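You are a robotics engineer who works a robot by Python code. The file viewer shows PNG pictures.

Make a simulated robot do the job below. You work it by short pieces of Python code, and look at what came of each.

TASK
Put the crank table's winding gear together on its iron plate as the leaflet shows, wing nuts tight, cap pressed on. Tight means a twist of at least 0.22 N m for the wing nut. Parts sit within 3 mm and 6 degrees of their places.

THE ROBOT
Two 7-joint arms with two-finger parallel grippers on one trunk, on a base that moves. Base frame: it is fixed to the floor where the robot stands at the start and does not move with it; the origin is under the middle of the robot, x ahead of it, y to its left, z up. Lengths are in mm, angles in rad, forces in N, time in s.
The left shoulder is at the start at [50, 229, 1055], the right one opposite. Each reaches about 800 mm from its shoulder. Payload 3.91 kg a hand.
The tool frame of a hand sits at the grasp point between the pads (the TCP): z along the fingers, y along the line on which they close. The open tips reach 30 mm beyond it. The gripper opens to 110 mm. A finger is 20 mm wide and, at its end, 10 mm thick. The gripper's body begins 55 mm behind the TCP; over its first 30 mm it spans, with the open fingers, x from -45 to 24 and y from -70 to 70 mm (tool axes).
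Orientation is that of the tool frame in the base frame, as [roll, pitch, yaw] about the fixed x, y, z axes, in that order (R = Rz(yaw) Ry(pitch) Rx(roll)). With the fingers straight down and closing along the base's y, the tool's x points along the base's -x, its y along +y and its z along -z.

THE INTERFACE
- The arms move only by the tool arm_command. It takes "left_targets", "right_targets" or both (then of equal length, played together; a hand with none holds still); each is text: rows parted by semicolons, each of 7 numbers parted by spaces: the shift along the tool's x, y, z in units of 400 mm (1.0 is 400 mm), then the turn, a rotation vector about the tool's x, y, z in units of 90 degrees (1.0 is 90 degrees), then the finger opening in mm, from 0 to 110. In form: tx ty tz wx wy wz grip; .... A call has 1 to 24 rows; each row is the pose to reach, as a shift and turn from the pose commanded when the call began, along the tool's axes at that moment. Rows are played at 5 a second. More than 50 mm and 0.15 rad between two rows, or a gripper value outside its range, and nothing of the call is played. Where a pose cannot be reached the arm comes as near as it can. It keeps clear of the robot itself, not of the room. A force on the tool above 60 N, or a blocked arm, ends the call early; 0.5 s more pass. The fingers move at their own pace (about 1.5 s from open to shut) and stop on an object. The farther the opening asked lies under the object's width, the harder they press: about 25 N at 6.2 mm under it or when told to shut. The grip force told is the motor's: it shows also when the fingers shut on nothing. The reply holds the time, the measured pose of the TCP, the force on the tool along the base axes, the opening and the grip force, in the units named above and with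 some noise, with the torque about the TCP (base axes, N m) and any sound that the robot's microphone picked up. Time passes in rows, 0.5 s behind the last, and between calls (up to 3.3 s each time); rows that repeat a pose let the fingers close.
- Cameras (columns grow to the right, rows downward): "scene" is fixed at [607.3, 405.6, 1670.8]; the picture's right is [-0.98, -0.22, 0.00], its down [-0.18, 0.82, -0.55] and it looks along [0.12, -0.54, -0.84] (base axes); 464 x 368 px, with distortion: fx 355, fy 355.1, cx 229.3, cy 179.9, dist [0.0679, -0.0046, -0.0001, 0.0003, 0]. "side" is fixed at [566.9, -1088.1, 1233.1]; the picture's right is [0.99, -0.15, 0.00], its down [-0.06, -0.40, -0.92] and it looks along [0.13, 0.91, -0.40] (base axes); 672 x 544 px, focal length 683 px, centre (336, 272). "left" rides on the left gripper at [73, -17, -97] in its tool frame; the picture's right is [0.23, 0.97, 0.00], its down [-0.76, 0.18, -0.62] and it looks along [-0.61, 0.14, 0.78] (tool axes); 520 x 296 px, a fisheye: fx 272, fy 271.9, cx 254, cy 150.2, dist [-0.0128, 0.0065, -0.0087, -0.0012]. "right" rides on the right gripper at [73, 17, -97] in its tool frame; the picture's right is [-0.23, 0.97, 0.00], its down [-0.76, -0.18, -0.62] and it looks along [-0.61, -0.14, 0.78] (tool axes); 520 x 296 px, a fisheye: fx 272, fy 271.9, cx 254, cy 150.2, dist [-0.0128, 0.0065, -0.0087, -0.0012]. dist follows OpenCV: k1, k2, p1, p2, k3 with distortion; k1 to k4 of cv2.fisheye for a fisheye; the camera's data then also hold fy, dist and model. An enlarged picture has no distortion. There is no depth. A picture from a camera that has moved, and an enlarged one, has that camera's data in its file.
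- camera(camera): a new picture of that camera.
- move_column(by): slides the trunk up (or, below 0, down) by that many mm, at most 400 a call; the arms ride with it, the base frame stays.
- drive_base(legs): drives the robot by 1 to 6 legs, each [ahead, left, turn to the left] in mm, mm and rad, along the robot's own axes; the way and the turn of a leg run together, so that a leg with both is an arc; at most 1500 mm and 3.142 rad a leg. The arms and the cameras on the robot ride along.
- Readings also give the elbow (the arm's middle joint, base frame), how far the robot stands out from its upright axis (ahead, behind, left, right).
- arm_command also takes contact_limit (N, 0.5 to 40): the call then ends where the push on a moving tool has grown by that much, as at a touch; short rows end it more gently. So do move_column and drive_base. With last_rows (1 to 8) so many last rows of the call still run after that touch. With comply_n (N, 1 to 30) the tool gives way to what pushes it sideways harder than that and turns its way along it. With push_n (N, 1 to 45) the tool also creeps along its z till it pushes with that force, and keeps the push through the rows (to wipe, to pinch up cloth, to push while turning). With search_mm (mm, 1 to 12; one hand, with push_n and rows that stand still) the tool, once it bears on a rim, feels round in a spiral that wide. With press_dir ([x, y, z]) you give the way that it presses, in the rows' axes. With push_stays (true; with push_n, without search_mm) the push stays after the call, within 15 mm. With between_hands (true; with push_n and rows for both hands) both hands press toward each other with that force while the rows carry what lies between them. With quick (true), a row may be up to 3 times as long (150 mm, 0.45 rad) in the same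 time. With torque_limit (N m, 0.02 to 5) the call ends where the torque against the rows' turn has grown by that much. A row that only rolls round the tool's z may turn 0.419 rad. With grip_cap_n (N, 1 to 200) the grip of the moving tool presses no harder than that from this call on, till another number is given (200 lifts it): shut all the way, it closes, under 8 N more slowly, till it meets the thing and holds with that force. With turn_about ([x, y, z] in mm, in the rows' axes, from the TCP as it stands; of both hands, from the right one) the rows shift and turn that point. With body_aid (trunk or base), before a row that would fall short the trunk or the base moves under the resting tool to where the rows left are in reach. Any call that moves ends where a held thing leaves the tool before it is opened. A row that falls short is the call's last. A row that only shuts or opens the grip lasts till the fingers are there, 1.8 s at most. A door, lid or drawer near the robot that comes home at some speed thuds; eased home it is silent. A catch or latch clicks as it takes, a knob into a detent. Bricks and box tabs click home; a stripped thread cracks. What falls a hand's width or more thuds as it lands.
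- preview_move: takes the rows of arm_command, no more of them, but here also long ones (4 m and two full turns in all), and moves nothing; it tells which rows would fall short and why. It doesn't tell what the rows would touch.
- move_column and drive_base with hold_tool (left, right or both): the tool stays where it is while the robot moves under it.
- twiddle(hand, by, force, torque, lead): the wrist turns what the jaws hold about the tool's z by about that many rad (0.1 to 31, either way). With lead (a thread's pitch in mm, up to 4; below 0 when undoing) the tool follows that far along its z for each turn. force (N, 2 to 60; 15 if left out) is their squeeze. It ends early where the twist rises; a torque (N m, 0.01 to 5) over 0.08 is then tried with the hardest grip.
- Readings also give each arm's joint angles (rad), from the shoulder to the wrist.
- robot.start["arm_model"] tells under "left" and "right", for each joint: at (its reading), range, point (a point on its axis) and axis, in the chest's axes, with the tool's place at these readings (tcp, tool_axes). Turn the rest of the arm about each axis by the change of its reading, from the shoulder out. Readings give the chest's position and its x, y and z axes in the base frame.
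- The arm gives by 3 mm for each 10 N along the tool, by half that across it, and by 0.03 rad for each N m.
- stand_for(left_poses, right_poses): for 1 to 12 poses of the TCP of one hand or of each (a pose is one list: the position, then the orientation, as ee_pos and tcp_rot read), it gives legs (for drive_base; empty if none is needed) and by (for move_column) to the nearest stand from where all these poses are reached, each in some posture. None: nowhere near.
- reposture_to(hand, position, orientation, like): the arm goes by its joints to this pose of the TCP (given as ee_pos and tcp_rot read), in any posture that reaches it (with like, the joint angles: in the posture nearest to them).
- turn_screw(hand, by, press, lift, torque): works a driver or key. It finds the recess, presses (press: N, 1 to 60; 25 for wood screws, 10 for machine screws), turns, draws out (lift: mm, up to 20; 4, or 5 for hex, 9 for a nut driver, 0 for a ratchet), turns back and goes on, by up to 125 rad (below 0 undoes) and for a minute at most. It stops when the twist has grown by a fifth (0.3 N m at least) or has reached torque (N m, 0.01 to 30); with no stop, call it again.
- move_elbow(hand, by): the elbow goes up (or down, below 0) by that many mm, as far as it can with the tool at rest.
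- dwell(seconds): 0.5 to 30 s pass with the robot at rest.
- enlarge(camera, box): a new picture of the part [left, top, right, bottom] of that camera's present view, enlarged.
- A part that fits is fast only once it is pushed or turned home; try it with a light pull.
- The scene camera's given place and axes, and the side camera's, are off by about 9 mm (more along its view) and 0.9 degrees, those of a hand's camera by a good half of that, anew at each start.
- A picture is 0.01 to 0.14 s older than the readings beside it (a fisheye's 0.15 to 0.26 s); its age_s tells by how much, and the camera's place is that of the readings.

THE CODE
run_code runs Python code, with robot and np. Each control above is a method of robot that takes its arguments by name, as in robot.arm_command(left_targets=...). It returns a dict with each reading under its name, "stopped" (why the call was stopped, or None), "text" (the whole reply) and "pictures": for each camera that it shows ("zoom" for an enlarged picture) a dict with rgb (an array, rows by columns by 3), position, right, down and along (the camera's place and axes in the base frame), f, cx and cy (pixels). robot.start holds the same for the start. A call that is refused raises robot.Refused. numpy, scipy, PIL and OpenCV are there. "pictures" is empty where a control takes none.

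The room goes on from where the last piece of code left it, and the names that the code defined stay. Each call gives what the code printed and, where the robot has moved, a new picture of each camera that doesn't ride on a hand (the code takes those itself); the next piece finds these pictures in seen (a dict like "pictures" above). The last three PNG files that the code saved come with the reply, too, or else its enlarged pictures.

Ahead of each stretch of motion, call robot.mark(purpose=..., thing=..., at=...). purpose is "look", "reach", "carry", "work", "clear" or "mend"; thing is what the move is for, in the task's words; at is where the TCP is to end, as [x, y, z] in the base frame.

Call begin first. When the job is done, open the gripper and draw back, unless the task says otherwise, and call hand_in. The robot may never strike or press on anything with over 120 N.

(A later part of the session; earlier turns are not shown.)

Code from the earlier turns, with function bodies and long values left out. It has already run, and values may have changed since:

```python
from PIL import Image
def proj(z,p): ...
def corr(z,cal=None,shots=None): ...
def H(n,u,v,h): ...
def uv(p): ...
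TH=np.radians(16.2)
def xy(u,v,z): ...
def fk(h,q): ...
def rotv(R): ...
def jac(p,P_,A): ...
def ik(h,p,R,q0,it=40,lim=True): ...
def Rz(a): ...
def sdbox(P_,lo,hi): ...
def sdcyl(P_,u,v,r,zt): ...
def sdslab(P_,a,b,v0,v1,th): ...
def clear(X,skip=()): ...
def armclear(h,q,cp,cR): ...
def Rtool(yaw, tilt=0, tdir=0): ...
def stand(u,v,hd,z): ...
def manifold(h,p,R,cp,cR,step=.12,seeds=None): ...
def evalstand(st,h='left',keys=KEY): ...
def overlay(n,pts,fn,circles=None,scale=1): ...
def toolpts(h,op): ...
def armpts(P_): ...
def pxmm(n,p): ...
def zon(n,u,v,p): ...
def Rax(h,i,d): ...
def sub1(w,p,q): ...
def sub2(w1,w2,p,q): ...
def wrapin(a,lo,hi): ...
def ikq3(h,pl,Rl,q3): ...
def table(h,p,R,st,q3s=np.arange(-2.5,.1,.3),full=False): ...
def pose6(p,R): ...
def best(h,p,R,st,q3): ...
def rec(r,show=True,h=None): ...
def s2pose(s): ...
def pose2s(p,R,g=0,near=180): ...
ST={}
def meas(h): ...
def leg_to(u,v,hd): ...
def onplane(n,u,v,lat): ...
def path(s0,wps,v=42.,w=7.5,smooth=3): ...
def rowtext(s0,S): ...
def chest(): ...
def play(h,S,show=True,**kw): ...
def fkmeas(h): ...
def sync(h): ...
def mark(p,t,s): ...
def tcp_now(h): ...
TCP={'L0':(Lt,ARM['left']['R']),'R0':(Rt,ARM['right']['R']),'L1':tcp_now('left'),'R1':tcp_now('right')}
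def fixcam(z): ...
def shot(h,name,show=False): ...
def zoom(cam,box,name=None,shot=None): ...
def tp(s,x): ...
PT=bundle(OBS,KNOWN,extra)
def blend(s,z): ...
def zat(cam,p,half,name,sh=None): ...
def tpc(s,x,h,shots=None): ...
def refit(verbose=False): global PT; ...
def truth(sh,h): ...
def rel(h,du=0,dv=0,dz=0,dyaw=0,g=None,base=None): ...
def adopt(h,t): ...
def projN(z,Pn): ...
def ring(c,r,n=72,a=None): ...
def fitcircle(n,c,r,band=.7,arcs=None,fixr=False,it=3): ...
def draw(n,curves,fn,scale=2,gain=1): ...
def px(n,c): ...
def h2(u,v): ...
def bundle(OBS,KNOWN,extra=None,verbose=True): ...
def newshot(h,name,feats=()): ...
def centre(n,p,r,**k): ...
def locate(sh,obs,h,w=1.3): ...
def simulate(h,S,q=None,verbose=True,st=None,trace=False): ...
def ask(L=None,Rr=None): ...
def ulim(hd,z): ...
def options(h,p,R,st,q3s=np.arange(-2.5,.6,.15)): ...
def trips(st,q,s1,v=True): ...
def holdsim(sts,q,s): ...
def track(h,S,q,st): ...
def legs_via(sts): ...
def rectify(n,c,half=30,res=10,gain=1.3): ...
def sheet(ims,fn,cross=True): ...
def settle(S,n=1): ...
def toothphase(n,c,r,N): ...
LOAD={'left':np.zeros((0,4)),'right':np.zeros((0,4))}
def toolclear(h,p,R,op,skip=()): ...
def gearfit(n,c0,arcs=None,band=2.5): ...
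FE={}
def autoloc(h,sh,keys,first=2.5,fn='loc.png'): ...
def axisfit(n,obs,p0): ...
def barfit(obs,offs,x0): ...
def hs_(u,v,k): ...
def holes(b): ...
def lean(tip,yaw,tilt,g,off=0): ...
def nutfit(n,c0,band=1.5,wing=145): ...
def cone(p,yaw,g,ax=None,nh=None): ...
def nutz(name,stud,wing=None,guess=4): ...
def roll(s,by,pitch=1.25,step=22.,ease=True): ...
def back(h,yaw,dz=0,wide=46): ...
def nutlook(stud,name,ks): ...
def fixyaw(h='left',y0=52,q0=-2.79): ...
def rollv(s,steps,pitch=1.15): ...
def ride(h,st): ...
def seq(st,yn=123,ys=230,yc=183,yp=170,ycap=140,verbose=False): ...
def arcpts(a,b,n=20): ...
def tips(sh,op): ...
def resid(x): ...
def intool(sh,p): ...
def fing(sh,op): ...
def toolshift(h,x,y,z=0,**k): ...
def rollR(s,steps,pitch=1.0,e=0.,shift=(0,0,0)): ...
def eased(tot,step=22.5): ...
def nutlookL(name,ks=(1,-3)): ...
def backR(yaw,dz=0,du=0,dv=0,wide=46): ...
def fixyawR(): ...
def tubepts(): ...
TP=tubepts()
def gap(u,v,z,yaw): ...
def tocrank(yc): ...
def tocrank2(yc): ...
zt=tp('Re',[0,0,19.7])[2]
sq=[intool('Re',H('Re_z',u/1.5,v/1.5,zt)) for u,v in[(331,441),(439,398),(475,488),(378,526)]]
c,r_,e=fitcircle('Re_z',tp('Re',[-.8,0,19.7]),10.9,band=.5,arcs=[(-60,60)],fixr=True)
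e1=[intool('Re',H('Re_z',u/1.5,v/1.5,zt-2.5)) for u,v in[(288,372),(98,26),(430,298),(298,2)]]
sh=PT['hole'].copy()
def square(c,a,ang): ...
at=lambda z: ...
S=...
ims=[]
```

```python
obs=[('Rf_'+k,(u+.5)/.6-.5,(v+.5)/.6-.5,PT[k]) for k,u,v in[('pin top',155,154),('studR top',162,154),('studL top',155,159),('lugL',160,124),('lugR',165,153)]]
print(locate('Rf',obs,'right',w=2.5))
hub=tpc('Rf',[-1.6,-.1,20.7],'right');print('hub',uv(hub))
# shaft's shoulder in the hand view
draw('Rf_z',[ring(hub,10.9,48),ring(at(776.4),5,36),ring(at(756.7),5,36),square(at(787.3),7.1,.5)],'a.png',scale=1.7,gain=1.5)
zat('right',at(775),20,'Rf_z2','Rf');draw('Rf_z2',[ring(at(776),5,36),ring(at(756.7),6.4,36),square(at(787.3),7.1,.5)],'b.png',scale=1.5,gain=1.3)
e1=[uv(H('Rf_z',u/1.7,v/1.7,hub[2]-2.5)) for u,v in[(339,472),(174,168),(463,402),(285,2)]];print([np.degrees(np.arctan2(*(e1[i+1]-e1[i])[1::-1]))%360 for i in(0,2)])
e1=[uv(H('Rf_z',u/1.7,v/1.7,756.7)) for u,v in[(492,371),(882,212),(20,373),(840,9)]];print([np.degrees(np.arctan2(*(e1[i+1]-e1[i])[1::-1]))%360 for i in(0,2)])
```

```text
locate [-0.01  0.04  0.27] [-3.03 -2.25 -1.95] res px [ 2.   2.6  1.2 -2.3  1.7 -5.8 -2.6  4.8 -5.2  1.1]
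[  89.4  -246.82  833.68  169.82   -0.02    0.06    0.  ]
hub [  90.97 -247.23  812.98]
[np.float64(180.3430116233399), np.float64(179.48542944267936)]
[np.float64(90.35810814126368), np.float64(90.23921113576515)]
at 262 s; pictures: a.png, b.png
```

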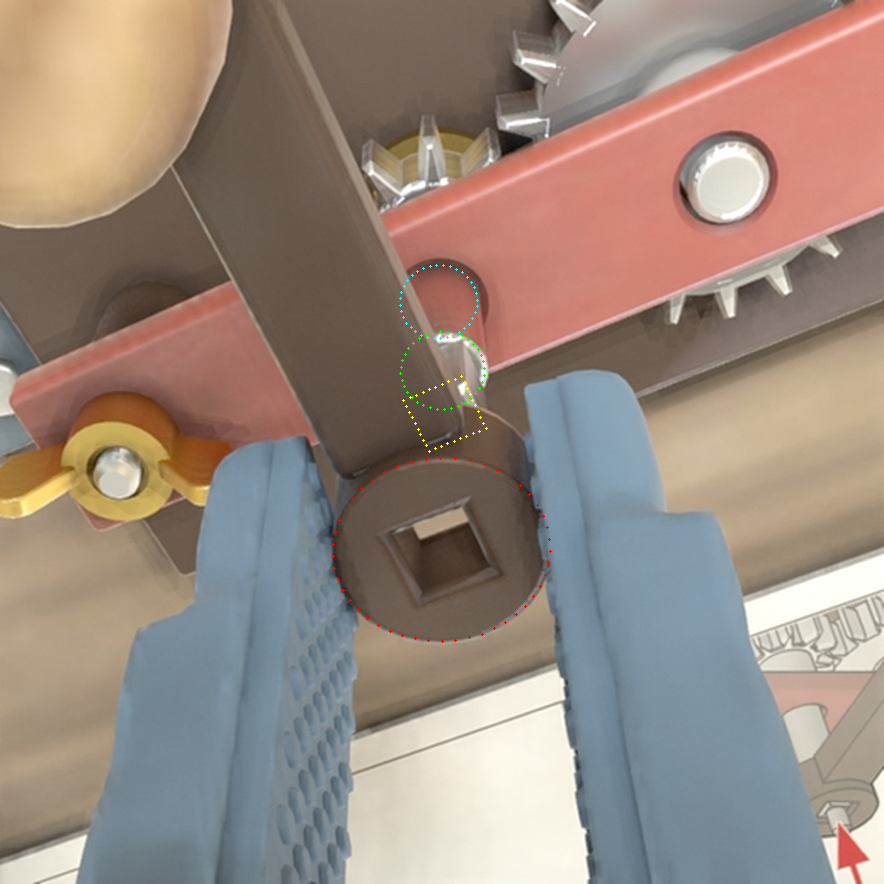

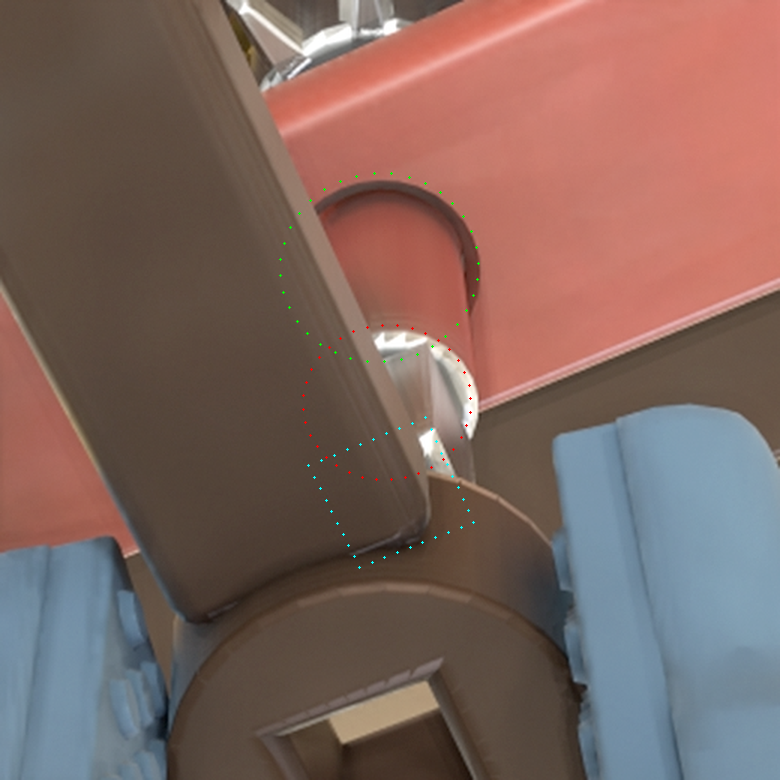

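```python
t=rel('right',du=-.75,dv=1.9,dyaw=.4)
S=np.array([rel('right',dz=-k,base=t) for k in(2,6,10,13,15.5,18,20.5,23,25,26.5)])
r=play('right',S,contact_limit=10);print(ST['right']);print(r['text'][-250:])
shot('right','Rk',True);zat('right',tp('Rk',[0,0,20]),45,'Rk_z','Rk');draw('Rk_z',[],'a.png',scale=1.5,gain=1.5)
zat('side',at(785),22,'Rk_s');draw('Rk_s',[ring(at(776.4),5,24)],'b.png',scale=1.5,gain=1.6)
```

```text
stopped: None clock 264.2
right [  88.74 -243.32  808.9   170.42   -0.33    0.09   21.1 ] F [ 0.81 -2.22  8.8 ] M [-0.07 -0.11 -0.02] grip 24.9 q [ 0.99  0.23 -1.85  1.73 -2.22  1.31 -1.18] elbow [ 137.88 -526.16 1090.4 ] chest z 1260.3
[  88.25 -243.5   806.5   170.4     0.      0.      0.  ]
p): [-483.0, 20.0]
robot x, y, heading: [423.7, -142.5, 0.411]
stands out: [368.0, 295.0, 602.0, 338.0]
chest position: [422.0, -142.2, 1260.3]
chest axes: [[0.9185, 0.3953, 0.0002], [-0.3953, 0.9185, 0.0002], [-0.0001, -0.0003, 1.0]]
stops so far: 2
cam-derived minus reading [-1.02 -0.21  0.28]
at 264 s; pictures: scene, side, Rk.png, a.png, b.png
```

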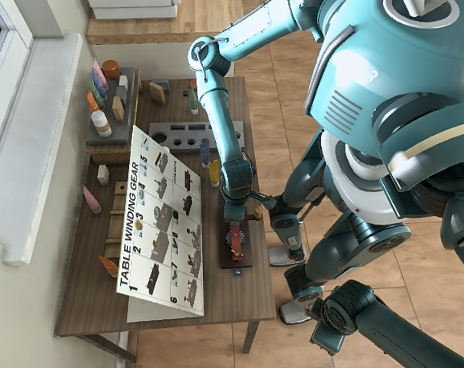

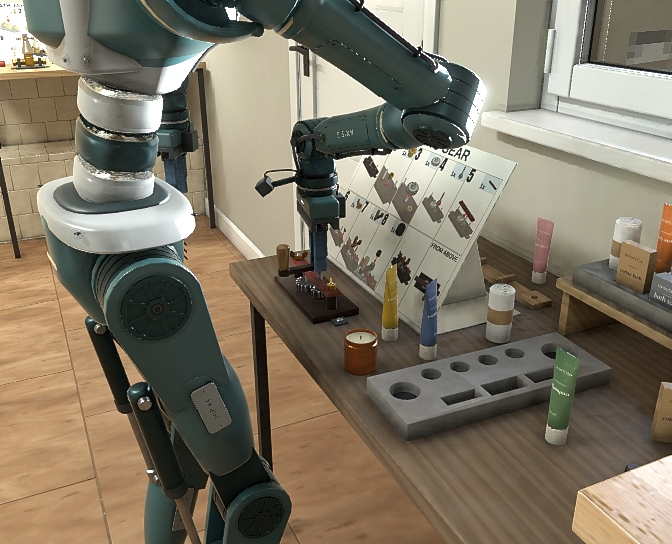

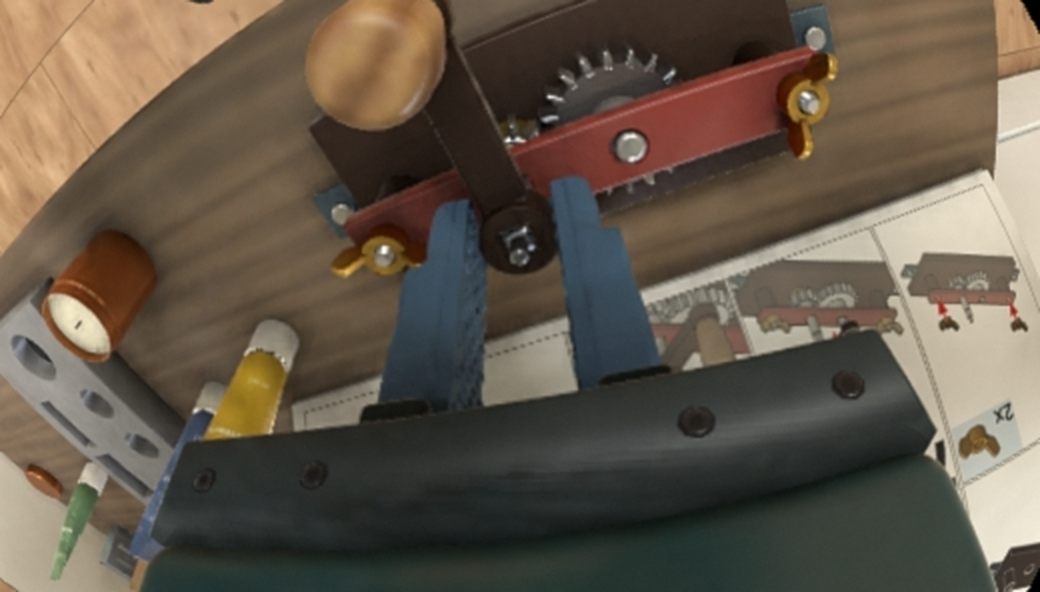

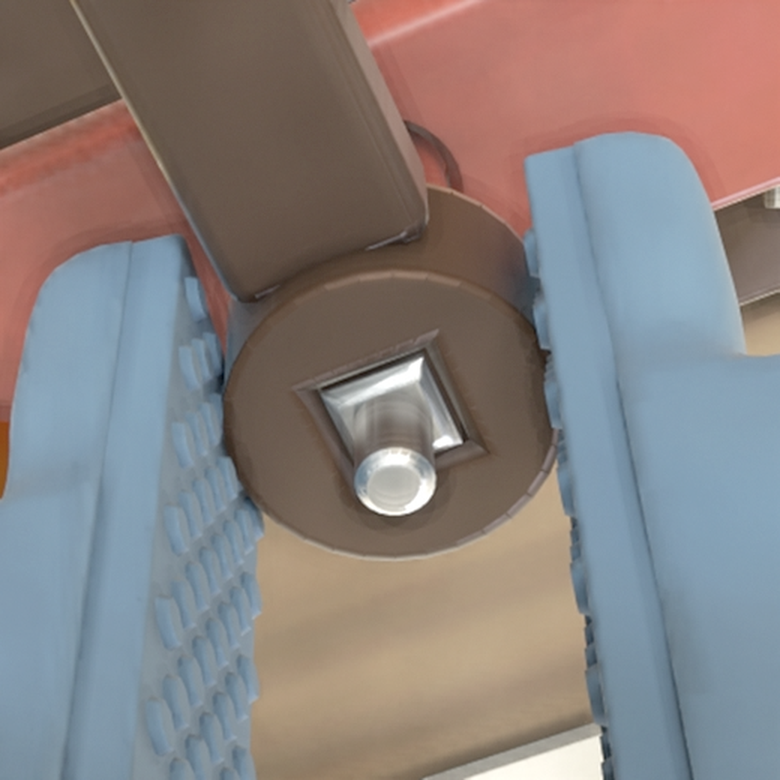

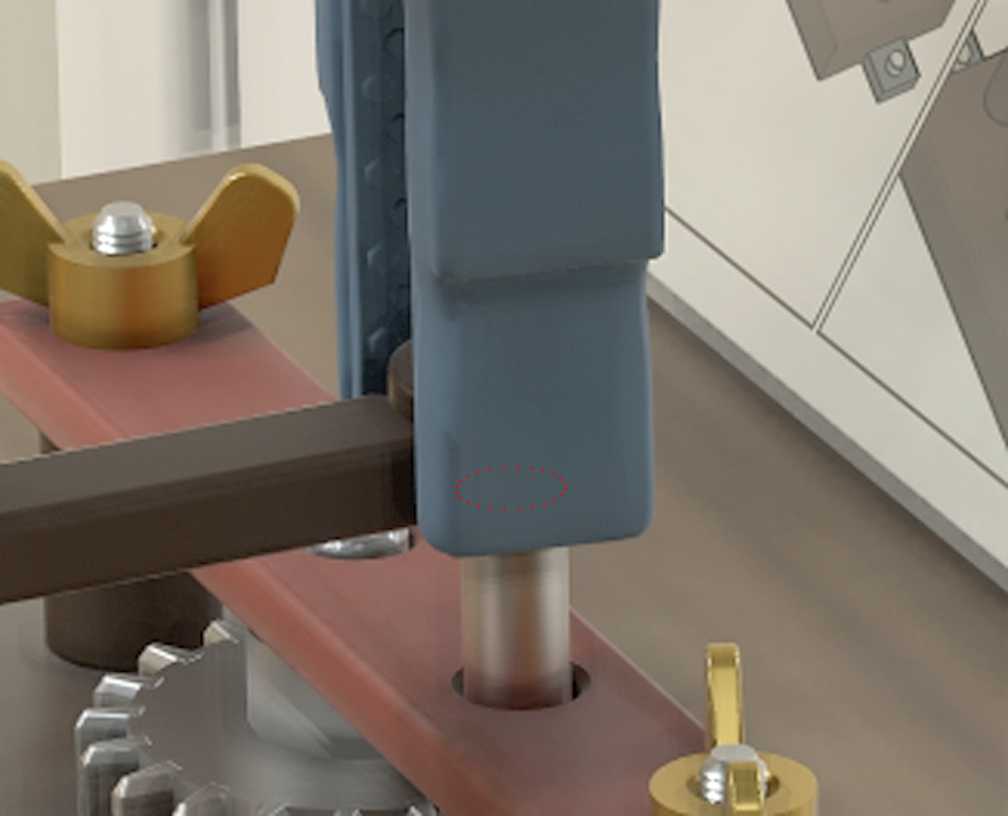

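```python
zat('scene',xy(270,-800,740),32,'cap_c');zat('side',xy(270,-800,740),60,'cap_s')
draw('cap_c',[ring(PT['cap'],8,36)],'a.png',scale=2,gain=1.5);draw('cap_s',[ring(PT['cap'],8,36)],'b.png',scale=1.4,gain=1.3)
```

```text
at 264 s; pictures: a.png, b.png
```

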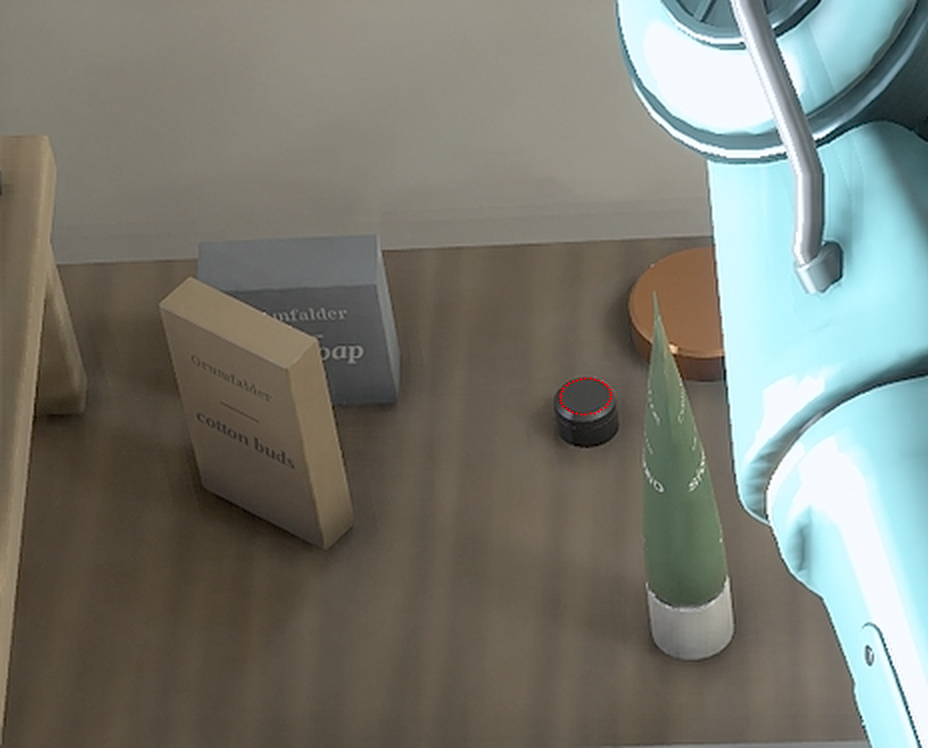

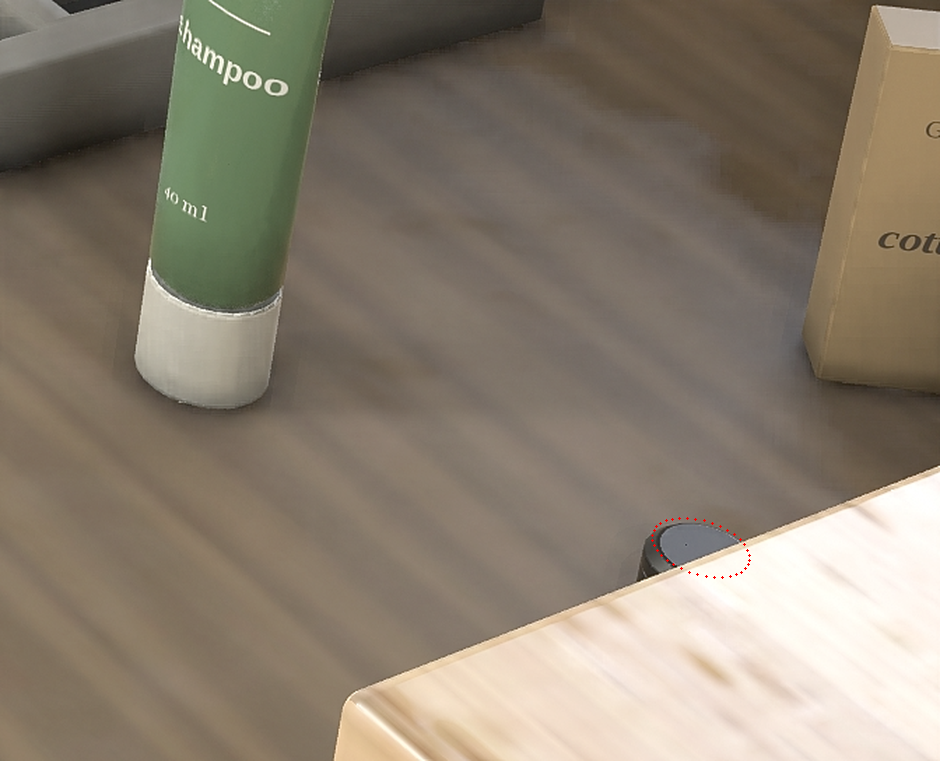

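```python
from scipy.optimize import minimize_scalar
def boxtop(base,top):
    b=H('cap_c',base[0]/2,base[1]/2,709);f=lambda z:np.linalg.norm(H('cap_c',top[0]/2,top[1]/2,z)[:2]-b[:2]);return minimize_scalar(f,bounds=(720,850),method='bounded').x
z1=boxtop((327,549),(289,369));z2=boxtop((396,404),(378,283));print(z1,z2)
B1=np.array([uv(H('cap_c',u/2,v/2,z1)) for u,v in[(289,369),(316,342),(191,278),(161,303)]]);B2=np.array([uv(H('cap_c',u/2,v/2,z2)) for u,v in[(378,283),(378,235),(199,243),(199,290)]]);print(B1,B2)
def rim(B): return np.vstack([np.linspace(B[i],B[i-1],15) for i in range(4)])
BP=np.vstack([rim(B)-[0,0,d] for B in(B1,B2) for d in(0,10,20)])
def gap2(pts,u,v,z,yaw):
    global TP
    k=TP;TP=pts;g=gap(u,v,z,yaw);TP=k;return min(g)
for y in(30,45,60,75,90,105,150,165,180,195): print(y,'tube',gap2(TP,233,-807,741,y),'boxes',gap2(BP,233,-807,741,y))
```

```text
783.5906213370989 759.0614186780873
[[ 314.22 -756.73  783.59]
 [ 306.7  -767.74  783.59]
 [ 345.45 -797.43  783.59]
 [ 353.82 -787.05  783.59]] [[ 293.45 -819.61  759.06]
 [ 294.17 -841.3   759.06]
 [ 349.79 -840.73  759.06]
 [ 348.6  -819.53  759.06]]
30 tube 18.3 boxes 38.5
45 tube 14.0 boxes 36.9
60 tube 22.7 boxes 36.9
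75 tube 37.2 boxes 32.4
90 tube 29.6 boxes 23.3
105 tube 5.5 boxes 24.7
150 tube 7.4 boxes 25.3
165 tube 22.1 boxes 38.1
180 tube 13.9 boxes 42.0
195 tube 18.2 boxes 42.4
at 264 s; pictures: none, as the robot has not moved
```

```python
LOAD['right']=np.zeros((0,4))
s=rel('right',g=33,dz=2)
S=np.vstack([s,settle(path(s,[([88.3,-243.5,845,170.4,0,0,33],20),[100,-310,896,160,0,0,34],[205,-740,896,88,0,0,36],[231,-803,858,77,0,0,36],([233,-807,773,77,0,0,36],28)],v=44))])
q=simulate('right',S,trace=True);simulate('right',[[233,-807,741,77,0,0,34]],q);print([round(gap2(TP,*x[:4])) for x in S])
print(robot.preview_move(right_targets=rowtext(ST['right'],np.vstack([S[1:-1][-23:],[[233,-807,741,77,0,0,34]]])))['text'],len(S))
```

```text
0 [  88.25 -243.5   808.5   170.4     0.      0.     33.  ] [ 0.99  0.23 -1.85  1.72 -2.21  1.31 -1.18] 165 yellow 100 yellow
1 [  88.26 -243.5   813.57  170.4     0.      0.     33.  ] [ 1.    0.23 -1.84  1.74 -2.21  1.32 -1.18] 169 yellow 102 yellow
2 [  88.33 -243.79  827.87  170.35    0.      0.     33.  ] [ 1.02  0.24 -1.83  1.78 -2.19  1.34 -1.16] 179 yellow 108 yellow
3 [  90.28 -254.78  849.54  168.64    0.      0.     33.17] [ 1.06  0.28 -1.8   1.86 -2.16  1.38 -1.13] 187 leaf 112 yellow
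4 [  95.06 -281.74  873.92  164.41    0.      0.     33.57] [ 1.09  0.38 -1.77  1.97 -2.14  1.42 -1.07] 199 leaf 89 yellow
5 [ 102.51 -318.45  891.02  158.51    0.      0.     33.97] [ 1.11  0.52 -1.75  2.08 -2.12  1.43 -1.01] 206 leaf 61 yellow
6 [ 111.94 -358.89  896.    151.81    0.      0.     34.23] [ 1.12  0.66 -1.73  2.14 -2.12  1.41 -0.97] 200 leaf 37 yellow
7 [ 122.19 -400.86  896.    144.79    0.      0.     34.42] [ 1.11  0.81 -1.72  2.18 -2.12  1.37 -0.96] 191 leaf 30 yellow
8 [ 132.44 -442.83  896.    137.76    0.      0.     34.62] [ 1.11  0.96 -1.71  2.19 -2.1   1.32 -0.96] 183 leaf 30 yellow
9 [ 142.69 -484.81  896.    130.73    0.      0.     34.81] [ 1.1   1.09 -1.7   2.18 -2.08  1.27 -0.98] 181 leaf 30 blue
10 [ 152.93 -526.78  896.    123.7     0.      0.     35.01] [ 1.1   1.21 -1.69  2.15 -2.04  1.21 -1.  ] 186 leaf 32 blue
11 [ 163.18 -568.75  896.    116.67    0.      0.     35.2 ] [ 1.1   1.31 -1.68  2.09 -1.98  1.16 -1.03] 200 leaf 63 blue
12 [ 173.43 -610.73  896.    109.65    0.      0.     35.4 ] [ 1.1   1.38 -1.67  2.02 -1.92  1.12 -1.07] 219 leaf 90 green
13 [ 183.68 -652.7   896.    102.62    0.      0.     35.59] [ 1.1   1.44 -1.66  1.93 -1.84  1.08 -1.11] 209 green 55 green
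14 [ 193.93 -694.67  896.     95.59    0.      0.     35.79] [ 1.1   1.47 -1.65  1.82 -1.76  1.06 -1.15] 204 green 31 green
15 [ 205.13 -735.03  891.19   88.78    0.      0.     35.94] [ 1.1   1.48 -1.65  1.68 -1.69  1.03 -1.19] 197 shelf 24 green
16 [ 218.16 -771.8   876.49   82.45    0.      0.     36.  ] [ 1.08  1.44 -1.66  1.5  -1.6   1.   -1.24] 178 shelf 24 green
17 [ 228.15 -795.99  853.5    78.3     0.      0.     36.  ] [ 1.05  1.37 -1.67  1.34 -1.53  0.95 -1.28] 158 shelf 43 green
18 [ 231.72 -804.44  827.41   77.      0.      0.     36.  ] [ 1.    1.3  -1.69  1.22 -1.47  0.89 -1.33] 144 counter 39 boxes
19 [ 232.36 -805.73  800.     77.      0.      0.     36.  ] [ 0.95  1.24 -1.7   1.13 -1.43  0.84 -1.37] 124 counter 33 boxes
20 [ 232.83 -806.67  780.08   77.      0.      0.     36.  ] [ 0.91  1.19 -1.7   1.05 -1.39  0.81 -1.41] 107 green 33 boxes
21 [ 233. -807.  773.   77.    0.    0.   36.] [ 0.89  1.17 -1.7   1.02 -1.37  0.8  -1.43] 102 green 30 boxes
22 [ 233. -807.  773.   77.    0.    0.   36.] [ 0.89  1.17 -1.7   1.02 -1.37  0.8  -1.43] 102 green 30 boxes
rows 23 arm (102, 'green', 21) tool (24, 'green', 15) unreached [] 
  q end [ 0.89  1.17 -1.7   1.02 -1.37  0.8  -1.43] 
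  min [ 0.89  0.23 -1.85  1.02 -2.21  0.8  -1.43] max [ 1.12  1.48 -1.65  2.19 -1.37  1.43 -0.96]
rows 1 arm (75, 'green', 0) tool (7, 'boxes', 0) unreached [] 
  q end [ 0.82  1.07 -1.68  0.87 -1.3   0.76 -1.51] 
  min [ 0.82  1.07 -1.68  0.87 -1.3   0.76 -1.51] max [ 0.82  1.07 -1.68  0.87 -1.3   0.76 -1.51]
[407, 407, 409, 401, 380, 351, 317, 281, 247, 217, 186, 159, 139, 124, 121, 116, 102, 84, 64, 45, 39, 39, 39]
every row is in reach 23
at 264 s; pictures: scene, side
```

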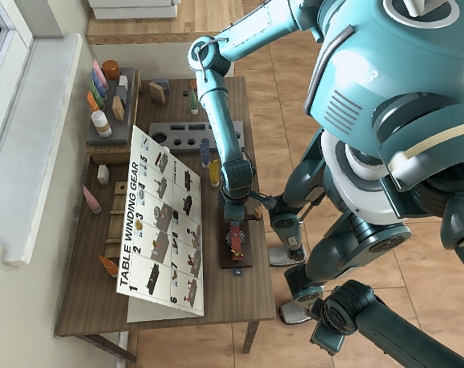

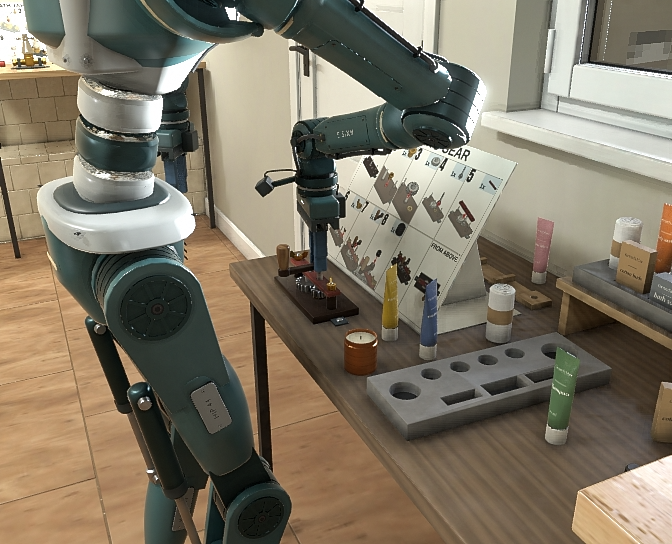

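```python
s=rel('right',g=32)
S=np.vstack([s,settle(path(s,[([88.3,-243.5,845,170.4,0,0,33],20),[100,-310,898,160,0,0,34],[205,-745,898,88,0,0,36],[231,-803,860,77,0,0,36],([233,-807,773,77,0,0,36],28)],v=44))]);print(len(S))
mark('reach','cap',[233,-807,741]);r=play('right',S)
shot('right','Rp',True);zat('right',PT['cap'],50,'Rp_z','Rp');draw('Rp_z',[ring(PT['cap'],7.5,48)],'a.png',scale=1.6,gain=1.7)
zat('side',PT['cap']+[0,0,20],36,'Rp_s');draw('Rp_s',[ring(PT['cap'],7.5,48),fing('Rp',36)],'b.png',scale=1.4,gain=1.4)
```

```text
23
stopped: None clock 269.6
right [ 234.96 -807.1   772.5    77.13    0.1     0.04   35.9 ] F [0.15 0.16 0.1 ] M [0.02 0.03 0.01] grip 0.0 q [ 0.89  1.17 -1.68  1.02 -1.38  0.8  -1.43] elbow [  14.19 -769.1  1169.8 ] chest z 1261.3
cam-derived minus reading [-0.29 -0.02 -0.1 ]
at 270 s; pictures: scene, side, Rp.png, a.png, b.png
```

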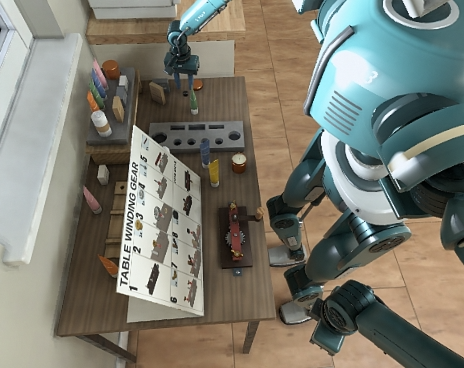

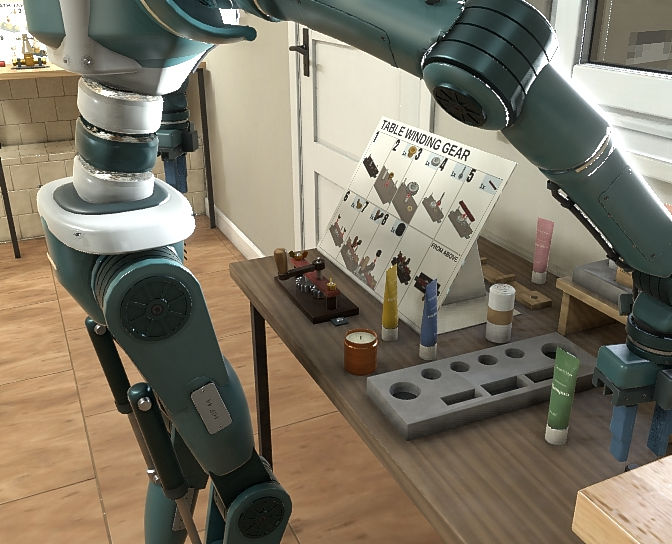

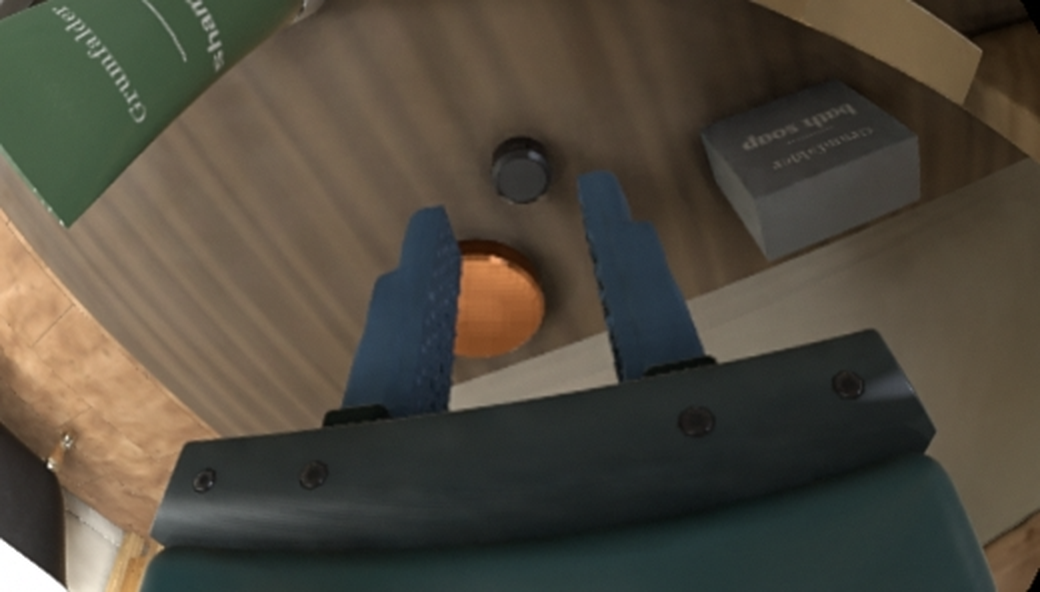

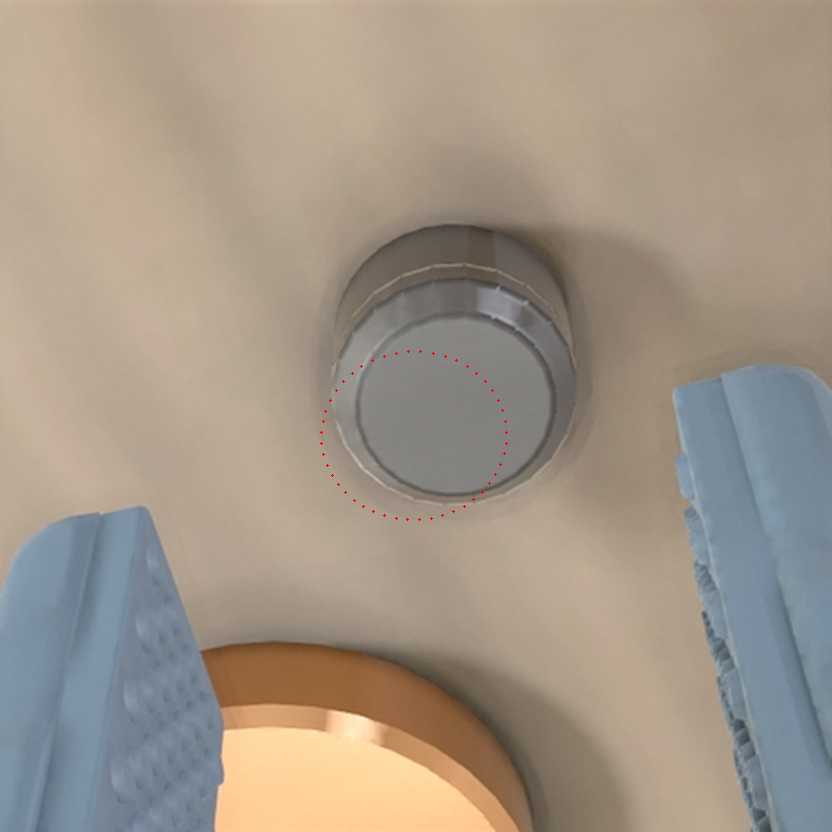

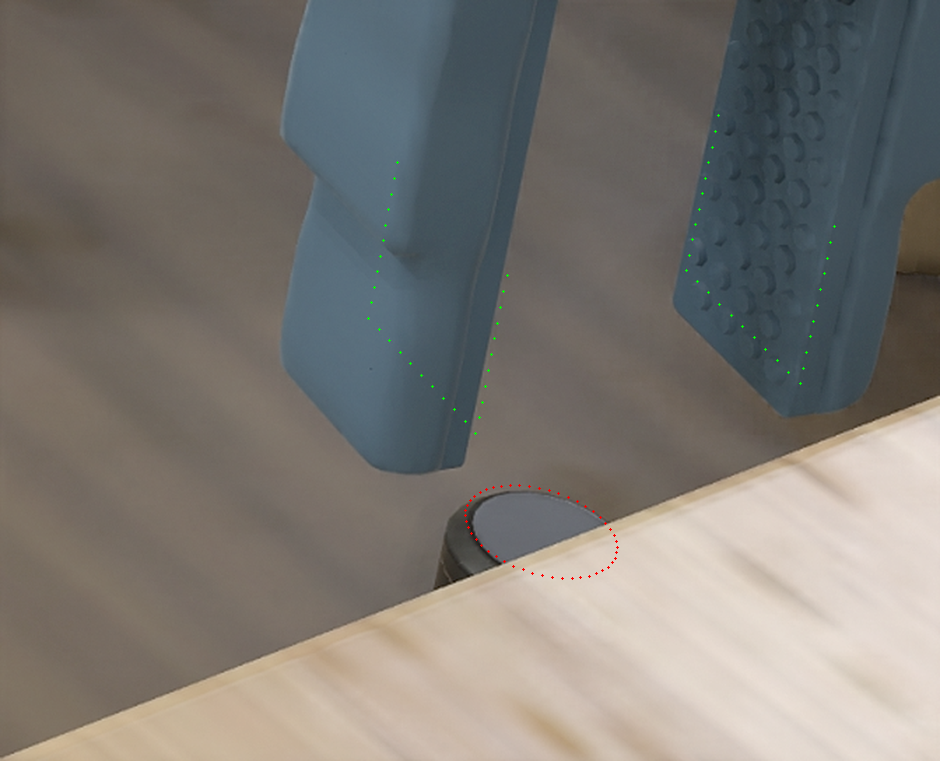

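```python
R=TCP['Rp'][1]
for z0 in(721,723,725,727):
    c0=H('Rp_z',456/1.6,404/1.6,z0);c,r_,e=fitcircle('Rp_z',c0,7.7,band=.45);x=intool('Rp',c)
    cs,rs,es=fitcircle('Rp_s',H('Rp_s',546/1.4,537/1.4,721),r_,band=.6,arcs=[(20,190)],fixr=True)
    t=cs-R@x
    rb=np.linalg.norm(H('Rp_z',578/1.6,388/1.6,z0-2)-H('Rp_z',332/1.6,392/1.6,z0-2))/2
    f=lambda h:abs(np.linalg.norm(H('Rp_z',452/1.6,224/1.6,z0-h)[:2]-c[:2])-rb);hh=minimize_scalar(f,bounds=(5,20),method='bounded').x
    print(z0,x,round(r_,2),round(e,2),'body r',round(rb,2),'h',round(hh,1),'side',uv(cs),round(es,2),uv(t),[np.round(proj(corr('Rp_s'),t+R@[xx,yy,30])*1.4,0) for xx,yy in((9.7,18.8),(-9.7,18.8),(-9.7,-18.8))],'seen (672,304),(786,419),(464,468)')
```

```text
721 [ 0.8   2.   52.49] 7.8 0.06 body r 9.94 h 13.0 side [ 232.93 -808.55  721.  ] 0.08 [ 230.88 -808.83  773.5 ] [array([678., 295.]), array([792., 409.]), array([467., 459.])] seen (672,304),(786,419),(464,468)
723 [ 1.79  2.15 50.49] 7.7 0.06 body r 9.81 h 12.8 side [ 232.91 -808.44  721.  ] 0.06 [ 230.49 -809.65  771.5 ] [array([678., 315.]), array([792., 430.]), array([467., 480.])] seen (672,304),(786,419),(464,468)
725 [ 2.79  2.32 48.49] 7.59 0.06 body r 9.69 h 12.6 side [ 232.87 -808.35  721.  ] 0.06 [ 230.07 -810.5   769.5 ] [array([678., 336.]), array([792., 451.]), array([467., 502.])] seen (672,304),(786,419),(464,468)
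727 [ 3.77  2.48 46.49] 7.5 0.06 body r 9.56 h 12.4 side [ 232.83 -808.22  721.  ] 0.06 [ 229.64 -811.3   767.5 ] [array([678., 357.]), array([792., 472.]), array([467., 523.])] seen (672,304),(786,419),(464,468)
at 270 s; pictures: none, as the robot has not moved
```

```python
sync('right');print(ST['right']);ST['right'][3:6]=[77.12,0,0]
t=toolshift('right',1.3,2.1,31.0,g=32);print(t,gap2(TP,233.5,-808,741,77),gap2(BP,233.5,-808,741,77))
S=path(ST['right'],[(rel('right',dz=14,base=t),12),(t,7)],smooth=2)
S=np.vstack([S,t,rel('right',g=0,base=t),rel('right',g=0,base=t)])
r=play('right',S)
shot('right','Rq',True);zat('right',tp('Rq',[0,0,22]),42,'Rq_z','Rq');
c,r_,e=fitcircle('Rq_z',tp('Rq',[0,0,20.6]),7.75,band=.7);print(intool('Rq',c),r_,e)
draw('Rq_z',[ring(c,r_,48)],'a.png',scale=1.5,gain=1.7)
zat('side',PT['cap']+[0,0,20],36,'Rq_s');draw('Rq_s',[ring(PT['cap'],7.5,48)],'b.png',scale=1.4,gain=1.4)
```

```text
[ 235.01 -806.23  773.55   77.17    0.08    0.03   36.  ]
[ 237.34 -805.43  742.55   77.12    0.      0.     32.  ] 39.7 31.4
stopped: None clock 271.6
right [ 235.98 -806.46  740.7    77.13    0.08   -0.08   18.8 ] F [0.4 0.3 0.2] M [-0.   -0.01  0.02] grip 24.7 q [ 0.81  1.06 -1.66  0.86 -1.31  0.77 -1.52] elbow [  31.72 -753.57 1144.  ] chest z 1261.3
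cam-derived minus reading [ 1.1  -0.74  0.3 ]
[-0.07 -0.31 20.6 ] 7.714112889031826 0.025349814813901958
at 272 s; pictures: scene, side, Rq.png, a.png, b.png
```

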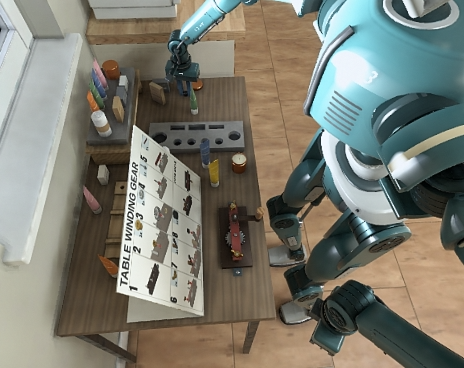

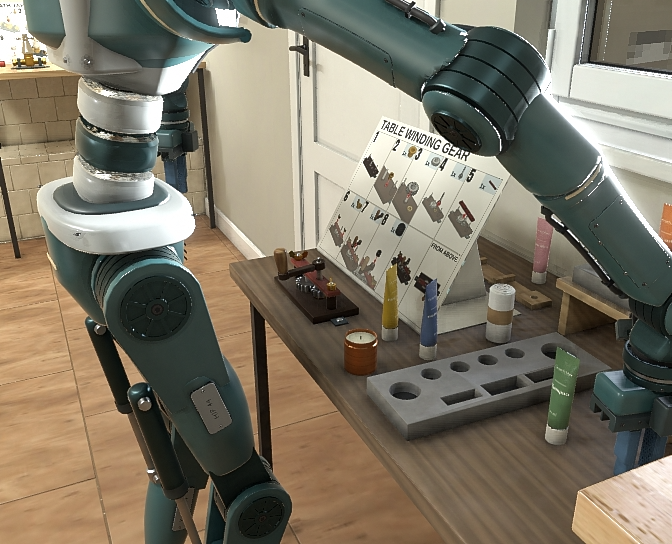

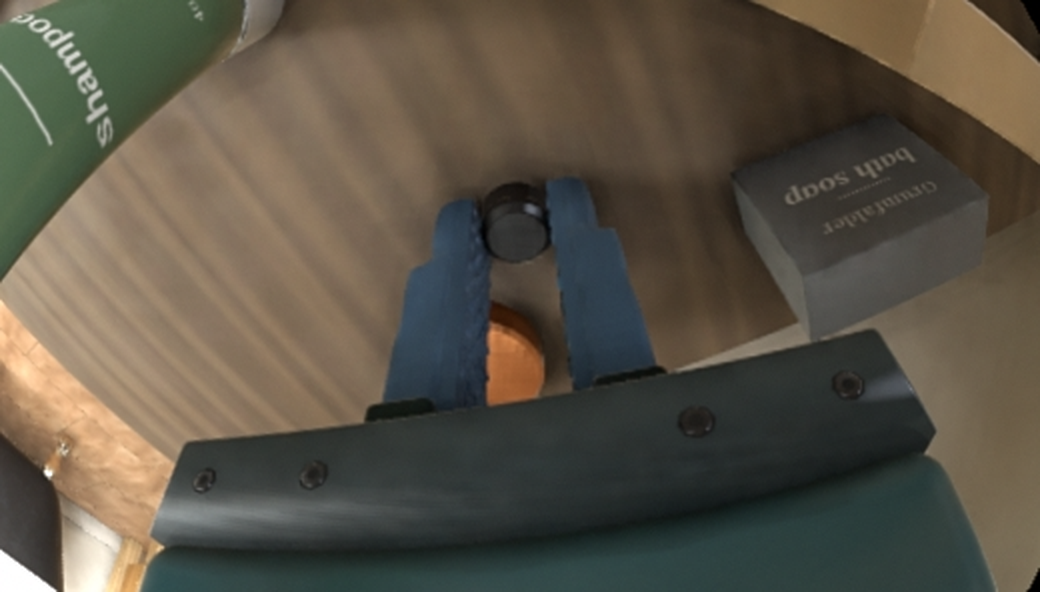

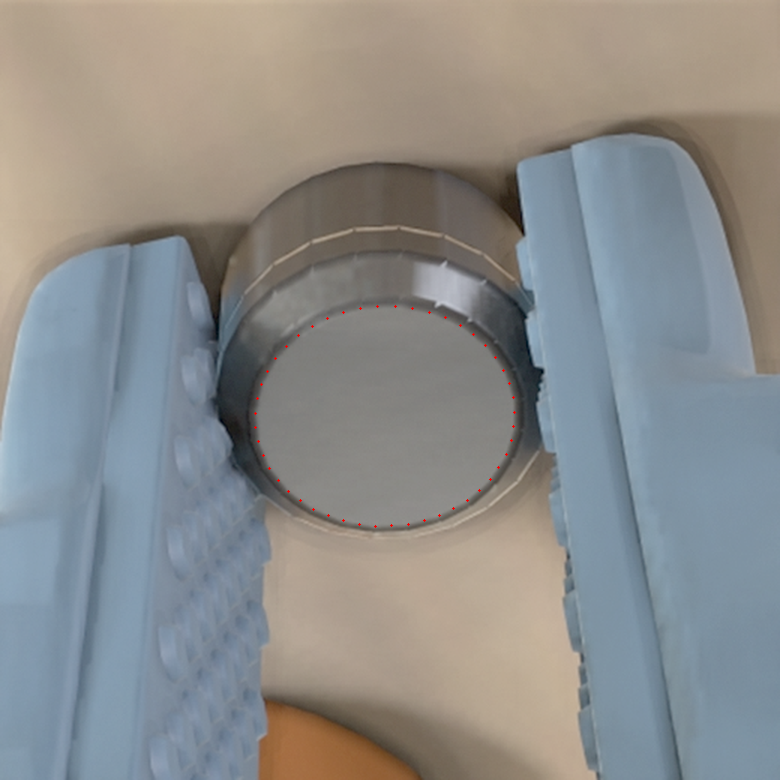

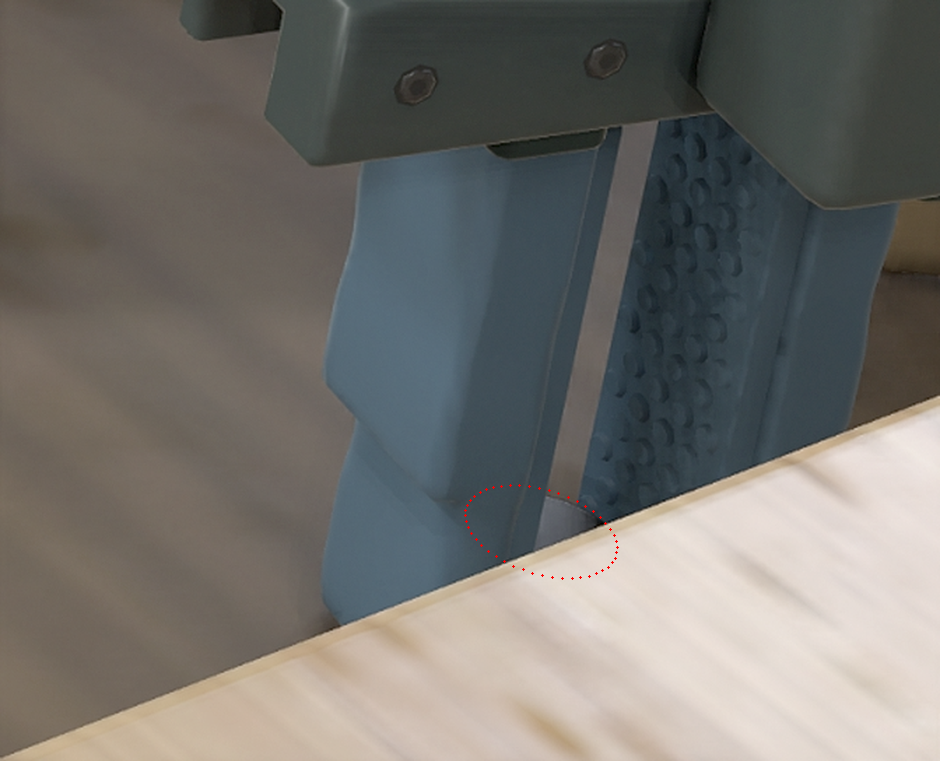

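```python
zat('side',at(788),14,'tip_s');draw('tip_s',[ring(at(788.1),10.9,48),ring(at(795),2.65,24)],'a.png',scale=1.4,gain=1.5)
LOAD['right']=np.array([[0,0,26,10]],float)
S=settle(path(ST['right'],[(rel('right',dz=14),9),([234,-804,850,77,0,0,0],32),[205,-745,903,77,0,0,0],[100,-310,903,77,0,0,0],([90,-247,865,77,0,0,0],32),([89.6,-245.3,836,77,0,0,0],18)],v=46))
simulate('right',S);print(len(S))
mark('carry','cap',[89.8,-245.4,822]);r=play('right',S)
shot('right','Rr',True);zat('right',tp('Rr',[0,0,35]),60,'Rr_z','Rr');zat('side',at(798),18,'Rr_s')
c,r_,e=fitcircle('Rr_z',tp('Rr',[0,-.3,20.6]),7.75,band=.7);print(intool('Rr',c),r_,e,uv(c))
draw('Rr_z',[ring(c,r_,48),ring(at(788.1),10.9,48),ring(at(795),2.65,24)],'b.png',scale=1.6,gain=1.7)
draw('Rr_s',[ring(c,r_,48),ring(c-[0,0,13],9.85,48),ring(at(795),2.65,24)],'c.png',scale=1.5,gain=1.6)
```

```text
rows 23 arm (78, 'green', 0) tool (5, 'boxes', 0) unreached [] 
  q end [ 0.95  0.27 -1.74  1.8  -2.23  1.42  0.42] 
  min [ 0.82  0.27 -1.74  0.87 -2.23  0.77 -1.51] max [ 1.13  1.5  -1.66  2.21 -1.32  1.5   0.44]
23
stopped: None clock 276.4
right [  89.31 -247.44  836.7    77.13    0.08   -0.08   18.8 ] F [-0.29 -0.64 -0.1 ] M [-0.   -0.01 -0.01] grip 25.2 q [ 0.94  0.27 -1.72  1.81 -2.24  1.44  0.41] elbow [ 129.58 -538.95 1077.4 ] chest z 1261.0
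cam-derived minus reading [ 0.04  0.39 -1.  ]
[-0.14 -0.34 20.6 ] 7.928038787537028 0.06663794490118873 [  89.36 -246.83  816.12]
at 276 s; pictures: scene, side, Rr.png, b.png, c.png
```

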